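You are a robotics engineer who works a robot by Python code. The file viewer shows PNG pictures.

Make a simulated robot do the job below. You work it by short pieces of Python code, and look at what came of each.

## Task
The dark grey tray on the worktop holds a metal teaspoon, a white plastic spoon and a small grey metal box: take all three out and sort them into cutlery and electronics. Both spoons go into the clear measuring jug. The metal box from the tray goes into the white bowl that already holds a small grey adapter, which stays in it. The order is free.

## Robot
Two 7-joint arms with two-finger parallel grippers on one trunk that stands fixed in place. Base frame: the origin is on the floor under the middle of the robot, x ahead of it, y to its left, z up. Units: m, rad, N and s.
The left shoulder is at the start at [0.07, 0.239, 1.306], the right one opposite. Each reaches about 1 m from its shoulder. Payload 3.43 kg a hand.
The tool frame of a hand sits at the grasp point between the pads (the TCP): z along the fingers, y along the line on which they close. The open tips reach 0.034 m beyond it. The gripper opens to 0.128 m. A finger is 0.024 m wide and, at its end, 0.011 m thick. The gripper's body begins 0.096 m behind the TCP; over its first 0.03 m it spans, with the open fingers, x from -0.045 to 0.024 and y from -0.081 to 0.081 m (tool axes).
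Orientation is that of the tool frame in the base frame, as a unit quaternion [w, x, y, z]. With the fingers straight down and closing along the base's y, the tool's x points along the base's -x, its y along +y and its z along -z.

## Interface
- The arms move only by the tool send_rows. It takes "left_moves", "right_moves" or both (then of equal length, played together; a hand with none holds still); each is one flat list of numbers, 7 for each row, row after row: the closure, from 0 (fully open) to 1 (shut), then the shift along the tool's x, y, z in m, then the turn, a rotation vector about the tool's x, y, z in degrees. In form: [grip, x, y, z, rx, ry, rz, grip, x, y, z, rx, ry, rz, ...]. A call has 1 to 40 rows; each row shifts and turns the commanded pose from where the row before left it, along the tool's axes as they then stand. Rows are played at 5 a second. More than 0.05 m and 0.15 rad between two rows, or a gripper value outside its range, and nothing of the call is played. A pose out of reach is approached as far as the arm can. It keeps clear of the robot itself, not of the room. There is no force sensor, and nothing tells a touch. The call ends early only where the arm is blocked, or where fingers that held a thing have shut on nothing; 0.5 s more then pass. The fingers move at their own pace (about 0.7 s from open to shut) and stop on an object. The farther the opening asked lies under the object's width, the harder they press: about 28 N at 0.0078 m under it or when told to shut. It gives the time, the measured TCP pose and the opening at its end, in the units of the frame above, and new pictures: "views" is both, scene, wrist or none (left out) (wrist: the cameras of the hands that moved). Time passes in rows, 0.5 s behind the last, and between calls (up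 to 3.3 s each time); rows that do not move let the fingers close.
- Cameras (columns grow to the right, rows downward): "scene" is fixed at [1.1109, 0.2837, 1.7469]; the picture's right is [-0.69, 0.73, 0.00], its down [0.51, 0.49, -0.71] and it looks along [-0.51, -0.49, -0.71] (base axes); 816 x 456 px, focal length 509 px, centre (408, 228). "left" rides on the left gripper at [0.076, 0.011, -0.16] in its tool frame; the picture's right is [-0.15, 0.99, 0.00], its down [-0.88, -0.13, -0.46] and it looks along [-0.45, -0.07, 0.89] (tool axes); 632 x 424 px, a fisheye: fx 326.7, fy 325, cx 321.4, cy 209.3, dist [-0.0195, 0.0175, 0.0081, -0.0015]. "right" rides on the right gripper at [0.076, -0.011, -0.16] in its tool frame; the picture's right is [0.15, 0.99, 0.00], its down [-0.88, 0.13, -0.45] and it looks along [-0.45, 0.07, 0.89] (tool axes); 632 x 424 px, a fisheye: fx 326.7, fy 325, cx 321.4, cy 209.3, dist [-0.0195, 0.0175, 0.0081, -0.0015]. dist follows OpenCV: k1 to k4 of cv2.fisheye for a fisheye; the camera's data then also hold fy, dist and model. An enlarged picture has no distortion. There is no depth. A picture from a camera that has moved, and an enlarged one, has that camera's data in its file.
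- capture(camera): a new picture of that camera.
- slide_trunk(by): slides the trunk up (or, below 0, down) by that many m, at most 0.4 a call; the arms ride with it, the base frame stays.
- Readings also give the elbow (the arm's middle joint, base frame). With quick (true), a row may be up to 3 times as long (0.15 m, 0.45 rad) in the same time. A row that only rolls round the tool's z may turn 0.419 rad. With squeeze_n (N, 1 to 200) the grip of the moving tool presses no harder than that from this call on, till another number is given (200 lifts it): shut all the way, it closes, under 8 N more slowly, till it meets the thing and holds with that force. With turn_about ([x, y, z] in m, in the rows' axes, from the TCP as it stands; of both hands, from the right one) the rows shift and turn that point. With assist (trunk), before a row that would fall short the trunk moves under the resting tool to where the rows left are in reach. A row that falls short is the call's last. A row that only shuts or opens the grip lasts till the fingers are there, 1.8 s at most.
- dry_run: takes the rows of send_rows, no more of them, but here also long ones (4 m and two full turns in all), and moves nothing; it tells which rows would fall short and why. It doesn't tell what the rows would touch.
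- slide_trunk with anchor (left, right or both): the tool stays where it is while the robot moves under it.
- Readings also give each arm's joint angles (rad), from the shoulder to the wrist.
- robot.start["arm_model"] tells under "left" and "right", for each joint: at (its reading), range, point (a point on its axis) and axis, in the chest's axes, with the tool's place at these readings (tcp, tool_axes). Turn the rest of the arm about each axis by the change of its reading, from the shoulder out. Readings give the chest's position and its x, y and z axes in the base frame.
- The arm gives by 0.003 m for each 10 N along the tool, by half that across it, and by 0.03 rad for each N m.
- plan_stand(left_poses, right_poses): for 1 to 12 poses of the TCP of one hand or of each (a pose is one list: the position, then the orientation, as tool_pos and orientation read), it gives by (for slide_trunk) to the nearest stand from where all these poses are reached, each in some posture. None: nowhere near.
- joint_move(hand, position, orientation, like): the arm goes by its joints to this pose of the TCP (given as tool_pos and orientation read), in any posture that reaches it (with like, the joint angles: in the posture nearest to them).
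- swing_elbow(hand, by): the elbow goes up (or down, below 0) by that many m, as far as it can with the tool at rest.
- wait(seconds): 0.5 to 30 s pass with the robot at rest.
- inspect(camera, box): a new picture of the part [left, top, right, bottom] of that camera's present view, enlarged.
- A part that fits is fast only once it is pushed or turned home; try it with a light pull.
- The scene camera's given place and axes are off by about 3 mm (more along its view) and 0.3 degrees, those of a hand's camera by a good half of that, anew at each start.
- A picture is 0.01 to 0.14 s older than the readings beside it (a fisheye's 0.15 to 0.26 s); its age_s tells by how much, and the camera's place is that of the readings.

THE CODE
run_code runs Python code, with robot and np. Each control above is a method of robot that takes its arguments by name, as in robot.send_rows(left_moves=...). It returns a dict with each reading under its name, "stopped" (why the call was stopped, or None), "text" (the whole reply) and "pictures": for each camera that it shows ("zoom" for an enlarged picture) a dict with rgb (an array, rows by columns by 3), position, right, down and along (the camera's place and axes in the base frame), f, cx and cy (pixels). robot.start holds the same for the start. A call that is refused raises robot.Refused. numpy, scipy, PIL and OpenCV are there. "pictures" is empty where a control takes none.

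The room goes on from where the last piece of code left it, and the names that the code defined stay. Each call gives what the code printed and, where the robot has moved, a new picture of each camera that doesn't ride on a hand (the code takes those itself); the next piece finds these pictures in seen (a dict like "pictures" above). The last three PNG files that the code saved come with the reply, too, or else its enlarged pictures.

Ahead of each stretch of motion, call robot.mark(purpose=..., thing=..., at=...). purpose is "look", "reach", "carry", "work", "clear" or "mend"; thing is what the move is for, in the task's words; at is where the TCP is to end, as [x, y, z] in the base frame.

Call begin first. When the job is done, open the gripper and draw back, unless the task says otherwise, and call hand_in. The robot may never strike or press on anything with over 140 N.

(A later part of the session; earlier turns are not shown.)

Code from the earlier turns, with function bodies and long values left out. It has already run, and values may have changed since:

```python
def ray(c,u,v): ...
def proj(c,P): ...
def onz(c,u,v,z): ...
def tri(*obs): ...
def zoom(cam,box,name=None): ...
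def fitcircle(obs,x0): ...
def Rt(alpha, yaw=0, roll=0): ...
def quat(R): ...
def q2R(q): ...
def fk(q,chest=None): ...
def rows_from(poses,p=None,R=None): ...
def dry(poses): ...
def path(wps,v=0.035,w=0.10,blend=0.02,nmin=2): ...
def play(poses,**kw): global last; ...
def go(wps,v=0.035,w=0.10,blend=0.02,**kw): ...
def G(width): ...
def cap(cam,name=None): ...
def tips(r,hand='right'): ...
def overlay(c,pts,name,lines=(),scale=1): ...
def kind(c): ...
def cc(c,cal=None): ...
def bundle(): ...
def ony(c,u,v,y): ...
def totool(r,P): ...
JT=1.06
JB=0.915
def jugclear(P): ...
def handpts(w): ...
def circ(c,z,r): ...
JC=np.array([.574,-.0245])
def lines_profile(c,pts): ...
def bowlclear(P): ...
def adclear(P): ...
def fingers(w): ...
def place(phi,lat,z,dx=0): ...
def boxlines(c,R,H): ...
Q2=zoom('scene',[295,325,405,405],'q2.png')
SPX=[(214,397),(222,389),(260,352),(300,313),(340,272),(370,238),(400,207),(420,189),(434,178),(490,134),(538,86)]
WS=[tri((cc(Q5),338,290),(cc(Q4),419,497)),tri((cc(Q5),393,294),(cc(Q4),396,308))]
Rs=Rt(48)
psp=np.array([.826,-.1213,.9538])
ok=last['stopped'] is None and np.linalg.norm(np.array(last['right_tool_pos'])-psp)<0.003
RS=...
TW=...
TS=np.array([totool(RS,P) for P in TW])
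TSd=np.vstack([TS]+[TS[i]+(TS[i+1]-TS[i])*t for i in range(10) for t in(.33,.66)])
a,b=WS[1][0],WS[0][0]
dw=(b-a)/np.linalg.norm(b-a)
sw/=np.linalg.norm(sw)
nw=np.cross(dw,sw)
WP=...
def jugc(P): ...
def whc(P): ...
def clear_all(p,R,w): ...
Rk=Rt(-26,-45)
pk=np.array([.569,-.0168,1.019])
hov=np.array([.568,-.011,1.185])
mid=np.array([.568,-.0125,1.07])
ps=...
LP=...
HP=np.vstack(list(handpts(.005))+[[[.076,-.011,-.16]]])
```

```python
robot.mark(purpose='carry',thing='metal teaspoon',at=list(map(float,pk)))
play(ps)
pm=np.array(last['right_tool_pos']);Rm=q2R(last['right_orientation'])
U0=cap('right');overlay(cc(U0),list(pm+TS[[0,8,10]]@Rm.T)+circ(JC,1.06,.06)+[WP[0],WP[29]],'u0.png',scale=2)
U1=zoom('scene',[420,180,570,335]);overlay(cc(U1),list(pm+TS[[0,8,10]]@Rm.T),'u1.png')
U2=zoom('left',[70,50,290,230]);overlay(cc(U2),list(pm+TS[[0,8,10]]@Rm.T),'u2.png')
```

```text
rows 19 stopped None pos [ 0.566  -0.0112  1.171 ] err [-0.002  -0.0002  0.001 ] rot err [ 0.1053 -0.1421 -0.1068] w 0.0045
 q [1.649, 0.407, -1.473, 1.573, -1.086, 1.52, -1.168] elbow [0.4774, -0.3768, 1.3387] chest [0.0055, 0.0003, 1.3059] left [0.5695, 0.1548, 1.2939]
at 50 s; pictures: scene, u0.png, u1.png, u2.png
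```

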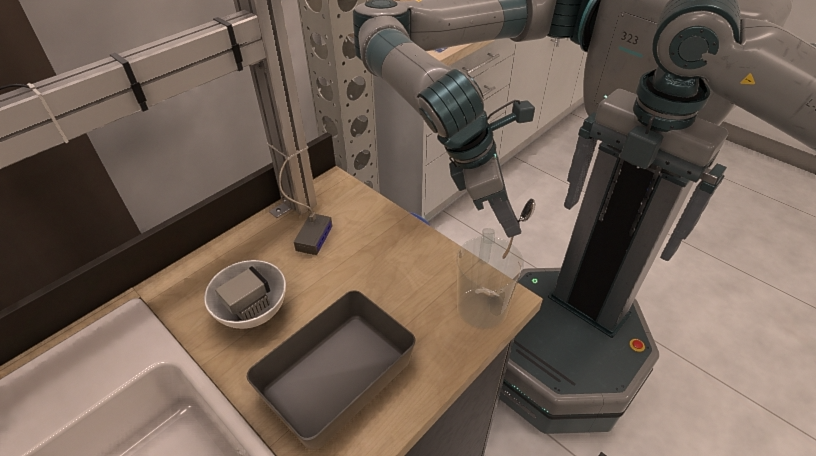

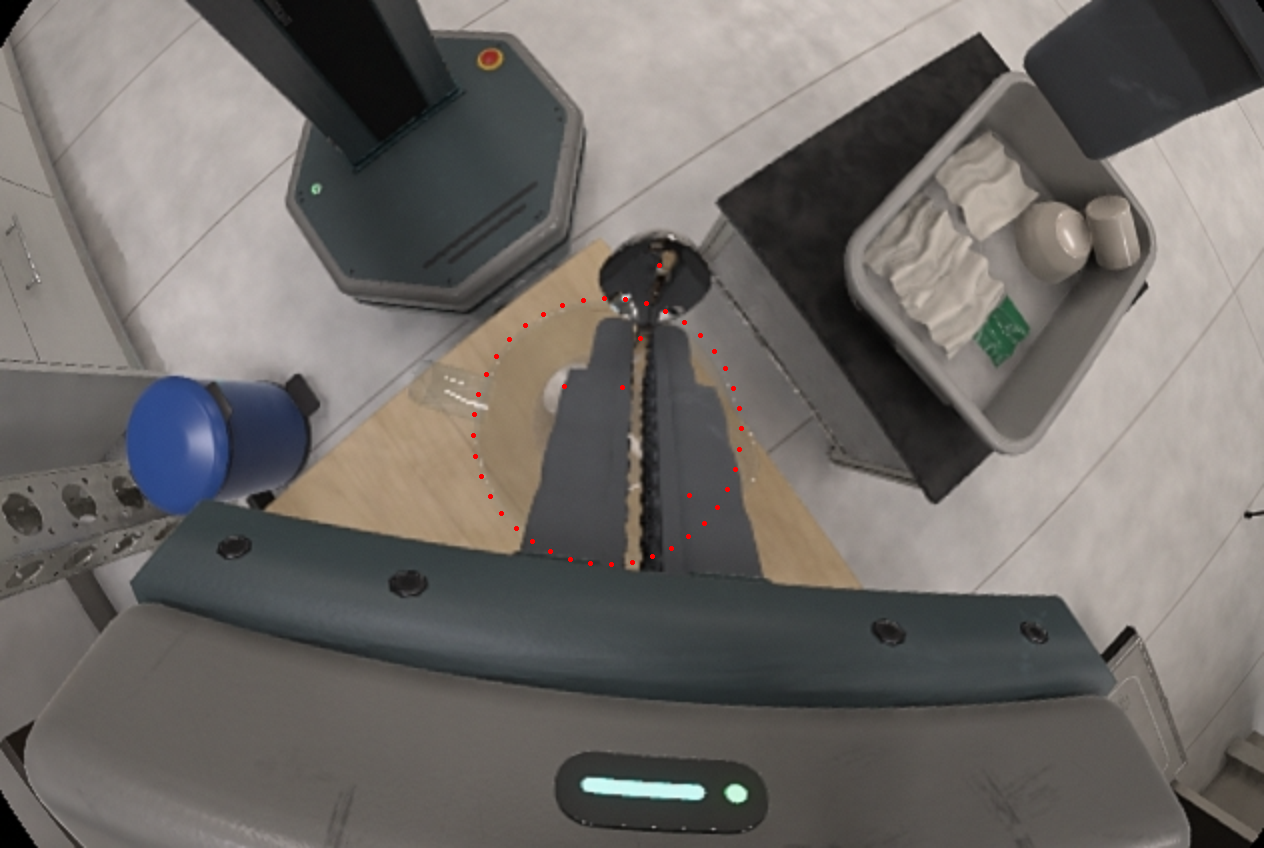

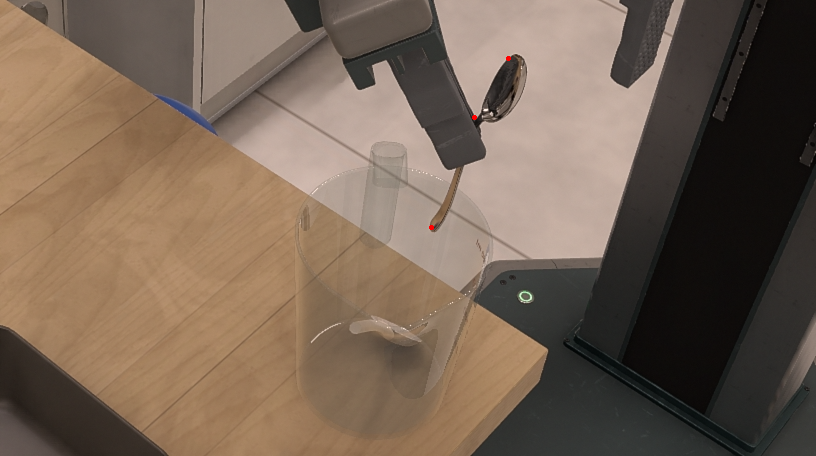

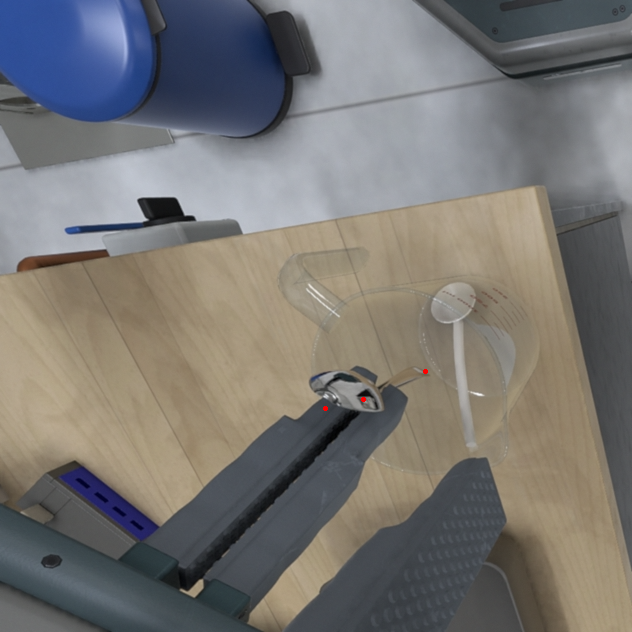

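```python
pk=np.array([.571,-.0185,1.0178]);mid=np.array([.5705,-.0155,1.07])
go([(mid,Rk,1),(pk,Rk,1)],v=0.022,blend=0.01)
V0=cap('right','v0.png')
V1=zoom('scene',[420,200,570,335],'v1.png')
V2=zoom('left',[110,50,290,210],'v2.png')
```

```text
rows 10 stopped None pos [ 0.5694 -0.0192  1.018 ] err [-0.0016 -0.0007  0.0002] rot err [-0.0217 -0.1092 -0.0274] w 0.0045
 q [1.438, 0.422, -1.567, 1.571, -1.265, 1.365, -1.262] elbow [0.4689, -0.3839, 1.2535] chest [0.0061, 0.0009, 1.3084] left [0.5691, 0.1549, 1.2941]
at 52 s; pictures: scene, v0.png, v1.png, v2.png
```

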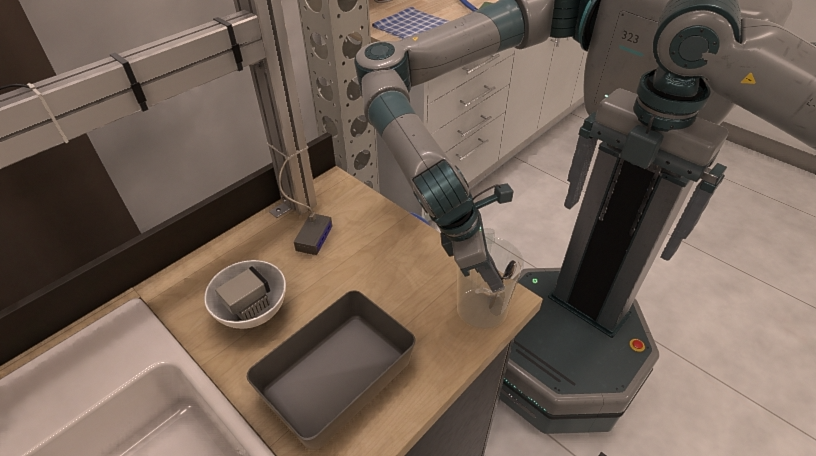

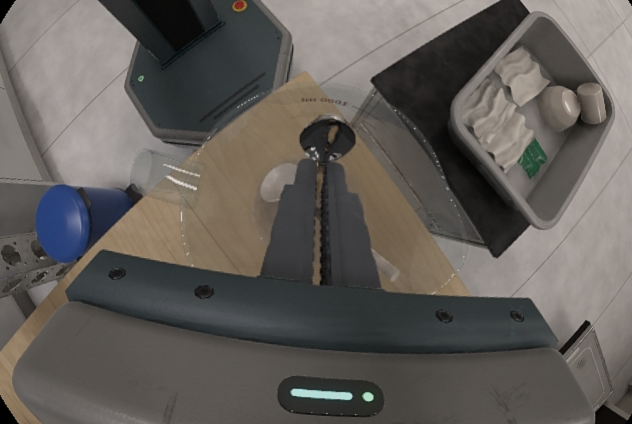

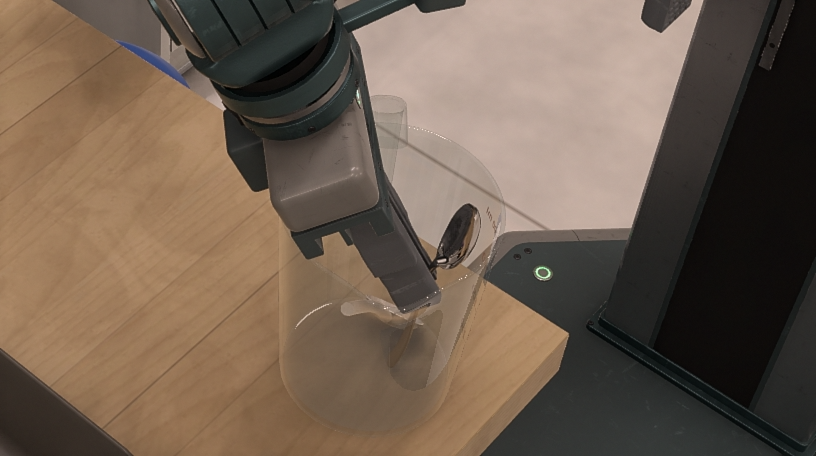

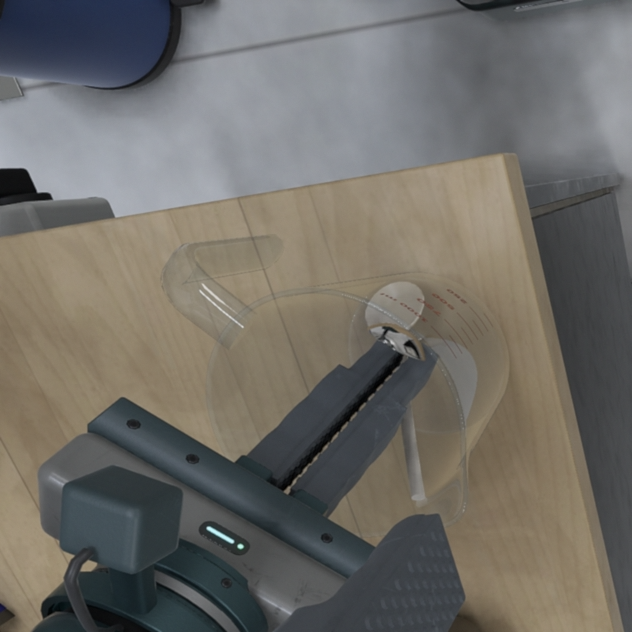

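```python
pend=np.array([.60,-.20,1.25])
robot.mark(purpose='clear',thing='metal teaspoon',at=list(map(float,pend)))
play([(pk,Rk,G(.016)),(pk,Rk,G(.016))])
W0=cap('right','w0.png')
W1=zoom('scene',[420,200,570,335],'w1.png')
W2=zoom('left',[110,50,290,210],'w2.png')
```

```text
rows 2 stopped None pos [ 0.5701 -0.0195  1.0172] err [-0.0009 -0.001  -0.0006] rot err [ 0.035   0.0276 -0.078 ] w 0.0157
 q [1.436, 0.422, -1.567, 1.567, -1.264, 1.367, -1.267] elbow [0.4699, -0.3844, 1.2542] chest [0.0063, 0.0009, 1.3083] left [0.5693, 0.1548, 1.2941]
at 53 s; pictures: scene, w0.png, w1.png, w2.png
```

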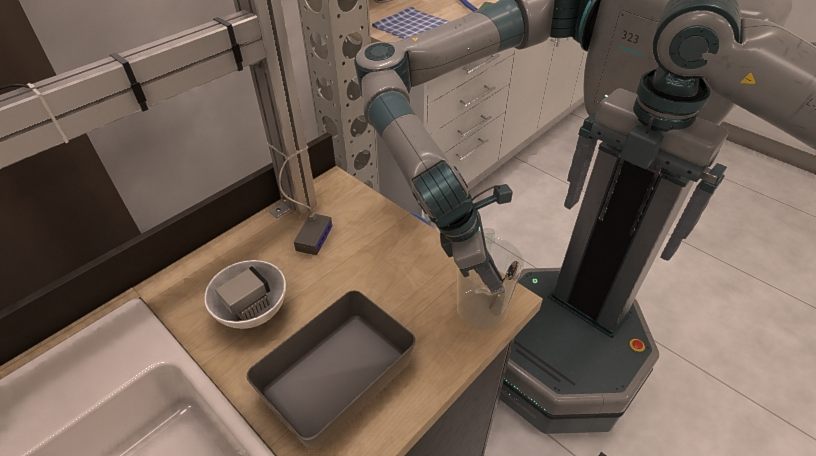

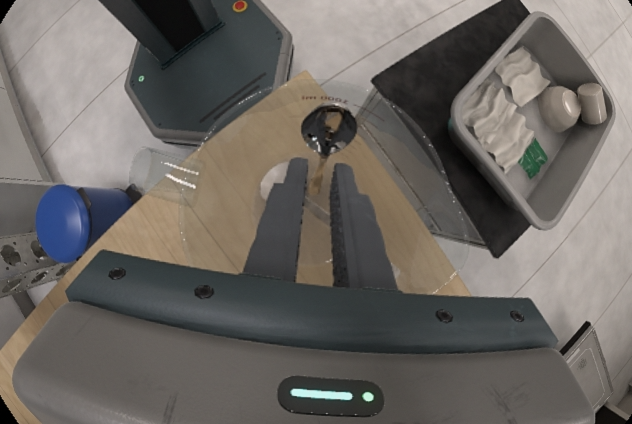

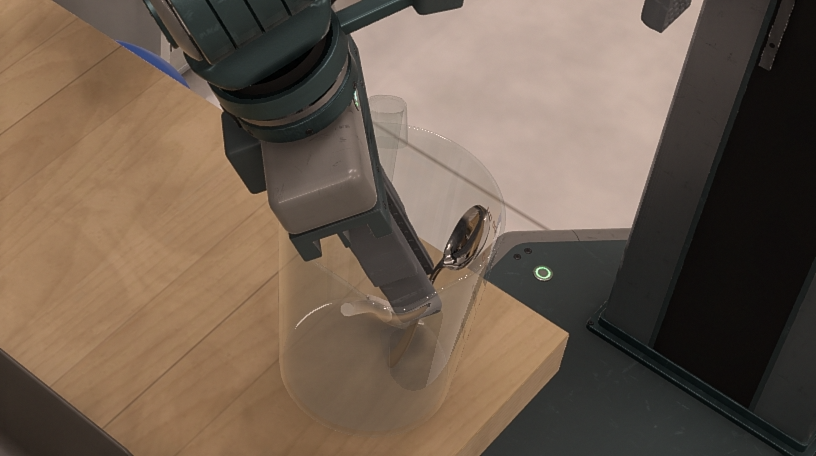

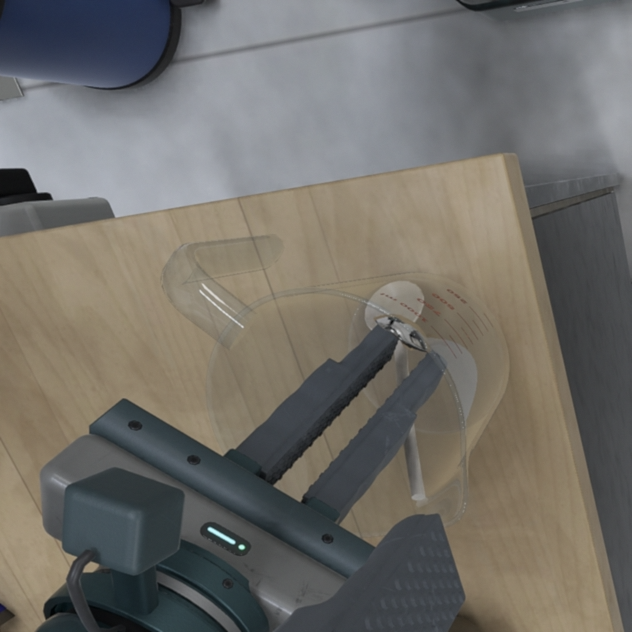

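```python
p1=pk-0.06*Rk[:,2];p2=p1+[.005,-.008,.075];pend=np.array([.60,-.14,1.24])
robot.mark(purpose='clear',thing='metal teaspoon',at=list(map(float,pend)))
ps=path([(p1,Rk,G(.016)),(p2,Rk,G(.016)),(pend,Rt(-8,-30),0.0)],v=0.028,blend=0.012)
print([clear_all(p,R,(1-g)*.128)[2:].round(3) for p,R,g in ps])
r=dry(ps)
if 'every row is in reach' in r['text']: play(ps)
X1=zoom('scene',[430,215,560,335],'x1.png')
X2=zoom('left',[110,50,290,210],'x2.png')
X3=zoom('scene',[190,245,300,345],'x3.png')
```

```text
[array([0.018, 0.007]), array([0.018, 0.008]), array([0.018, 0.014]), array([0.026, 0.03 ]), array([0.034, 0.05 ]), array([0.049, 0.072]), array([0.063, 0.093]), array([0.081, 0.113]), array([0.099, 0.133]), array([0.118, 0.154]), array([0.135, 0.171]), array([0.145, 0.18 ]), array([0.148, 0.184])]
every row is in reach
rows 13 stopped None pos [ 0.6005 -0.1409  1.2398] err [ 0.0005 -0.0009 -0.0002] rot err [ 0.0267  0.064  -0.0317] w 0.1283
 q [1.817, 0.543, -1.489, 1.602, -1.211, 1.761, -1.501] elbow [0.4412, -0.4305, 1.4034] chest [0.0061, -0.0006, 1.3073] left [0.5697, 0.1545, 1.294]
at 56 s; pictures: scene, x1.png, x2.png, x3.png
```

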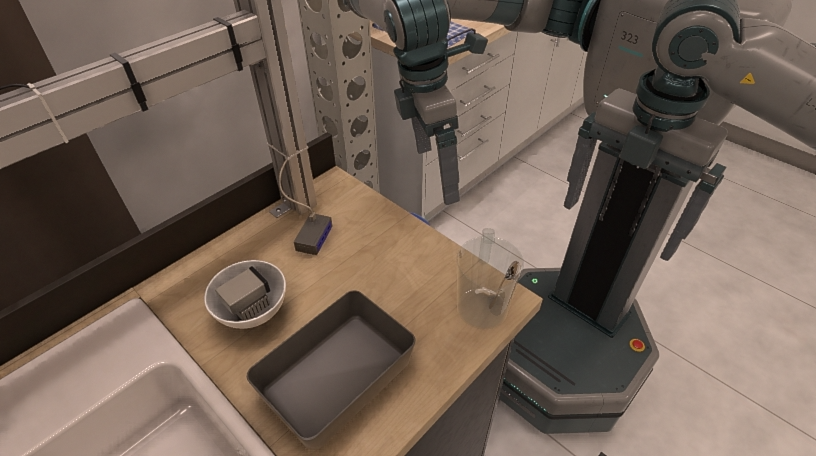

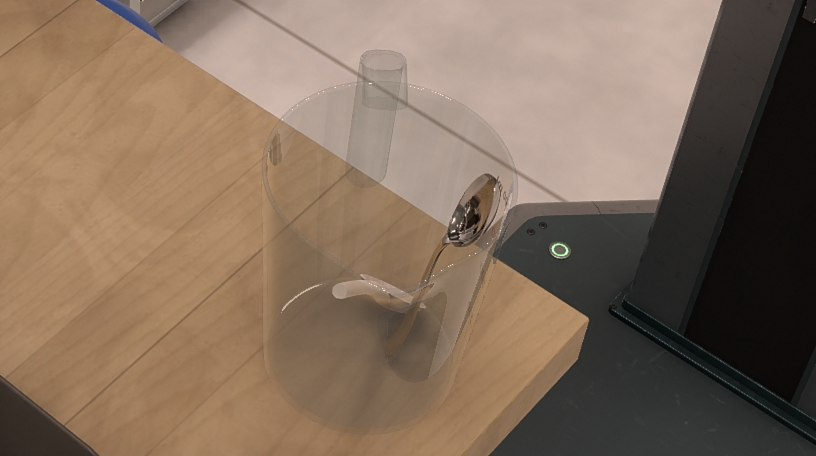

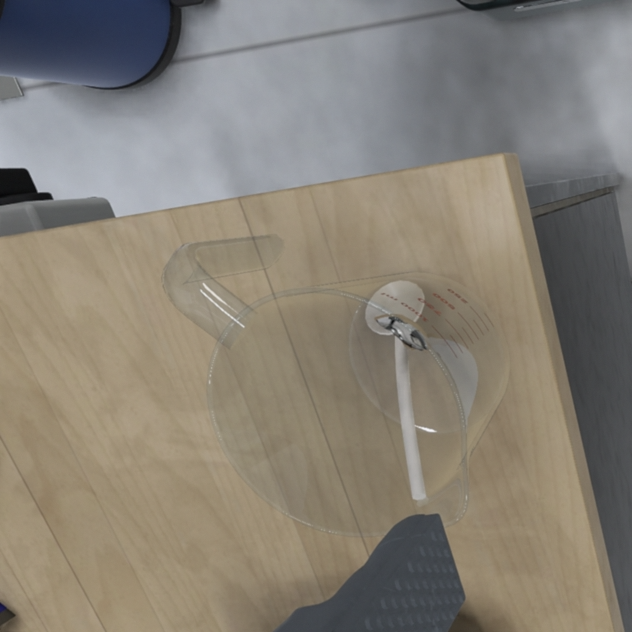

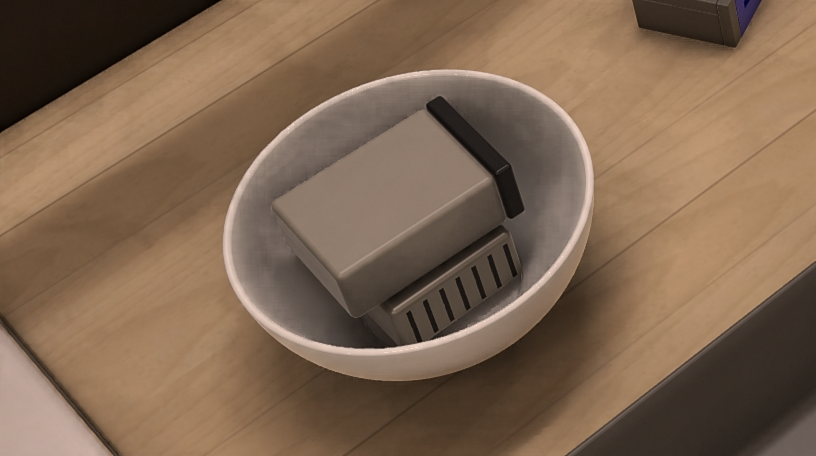

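Request:
hand_in()

```text
Handed in.
```

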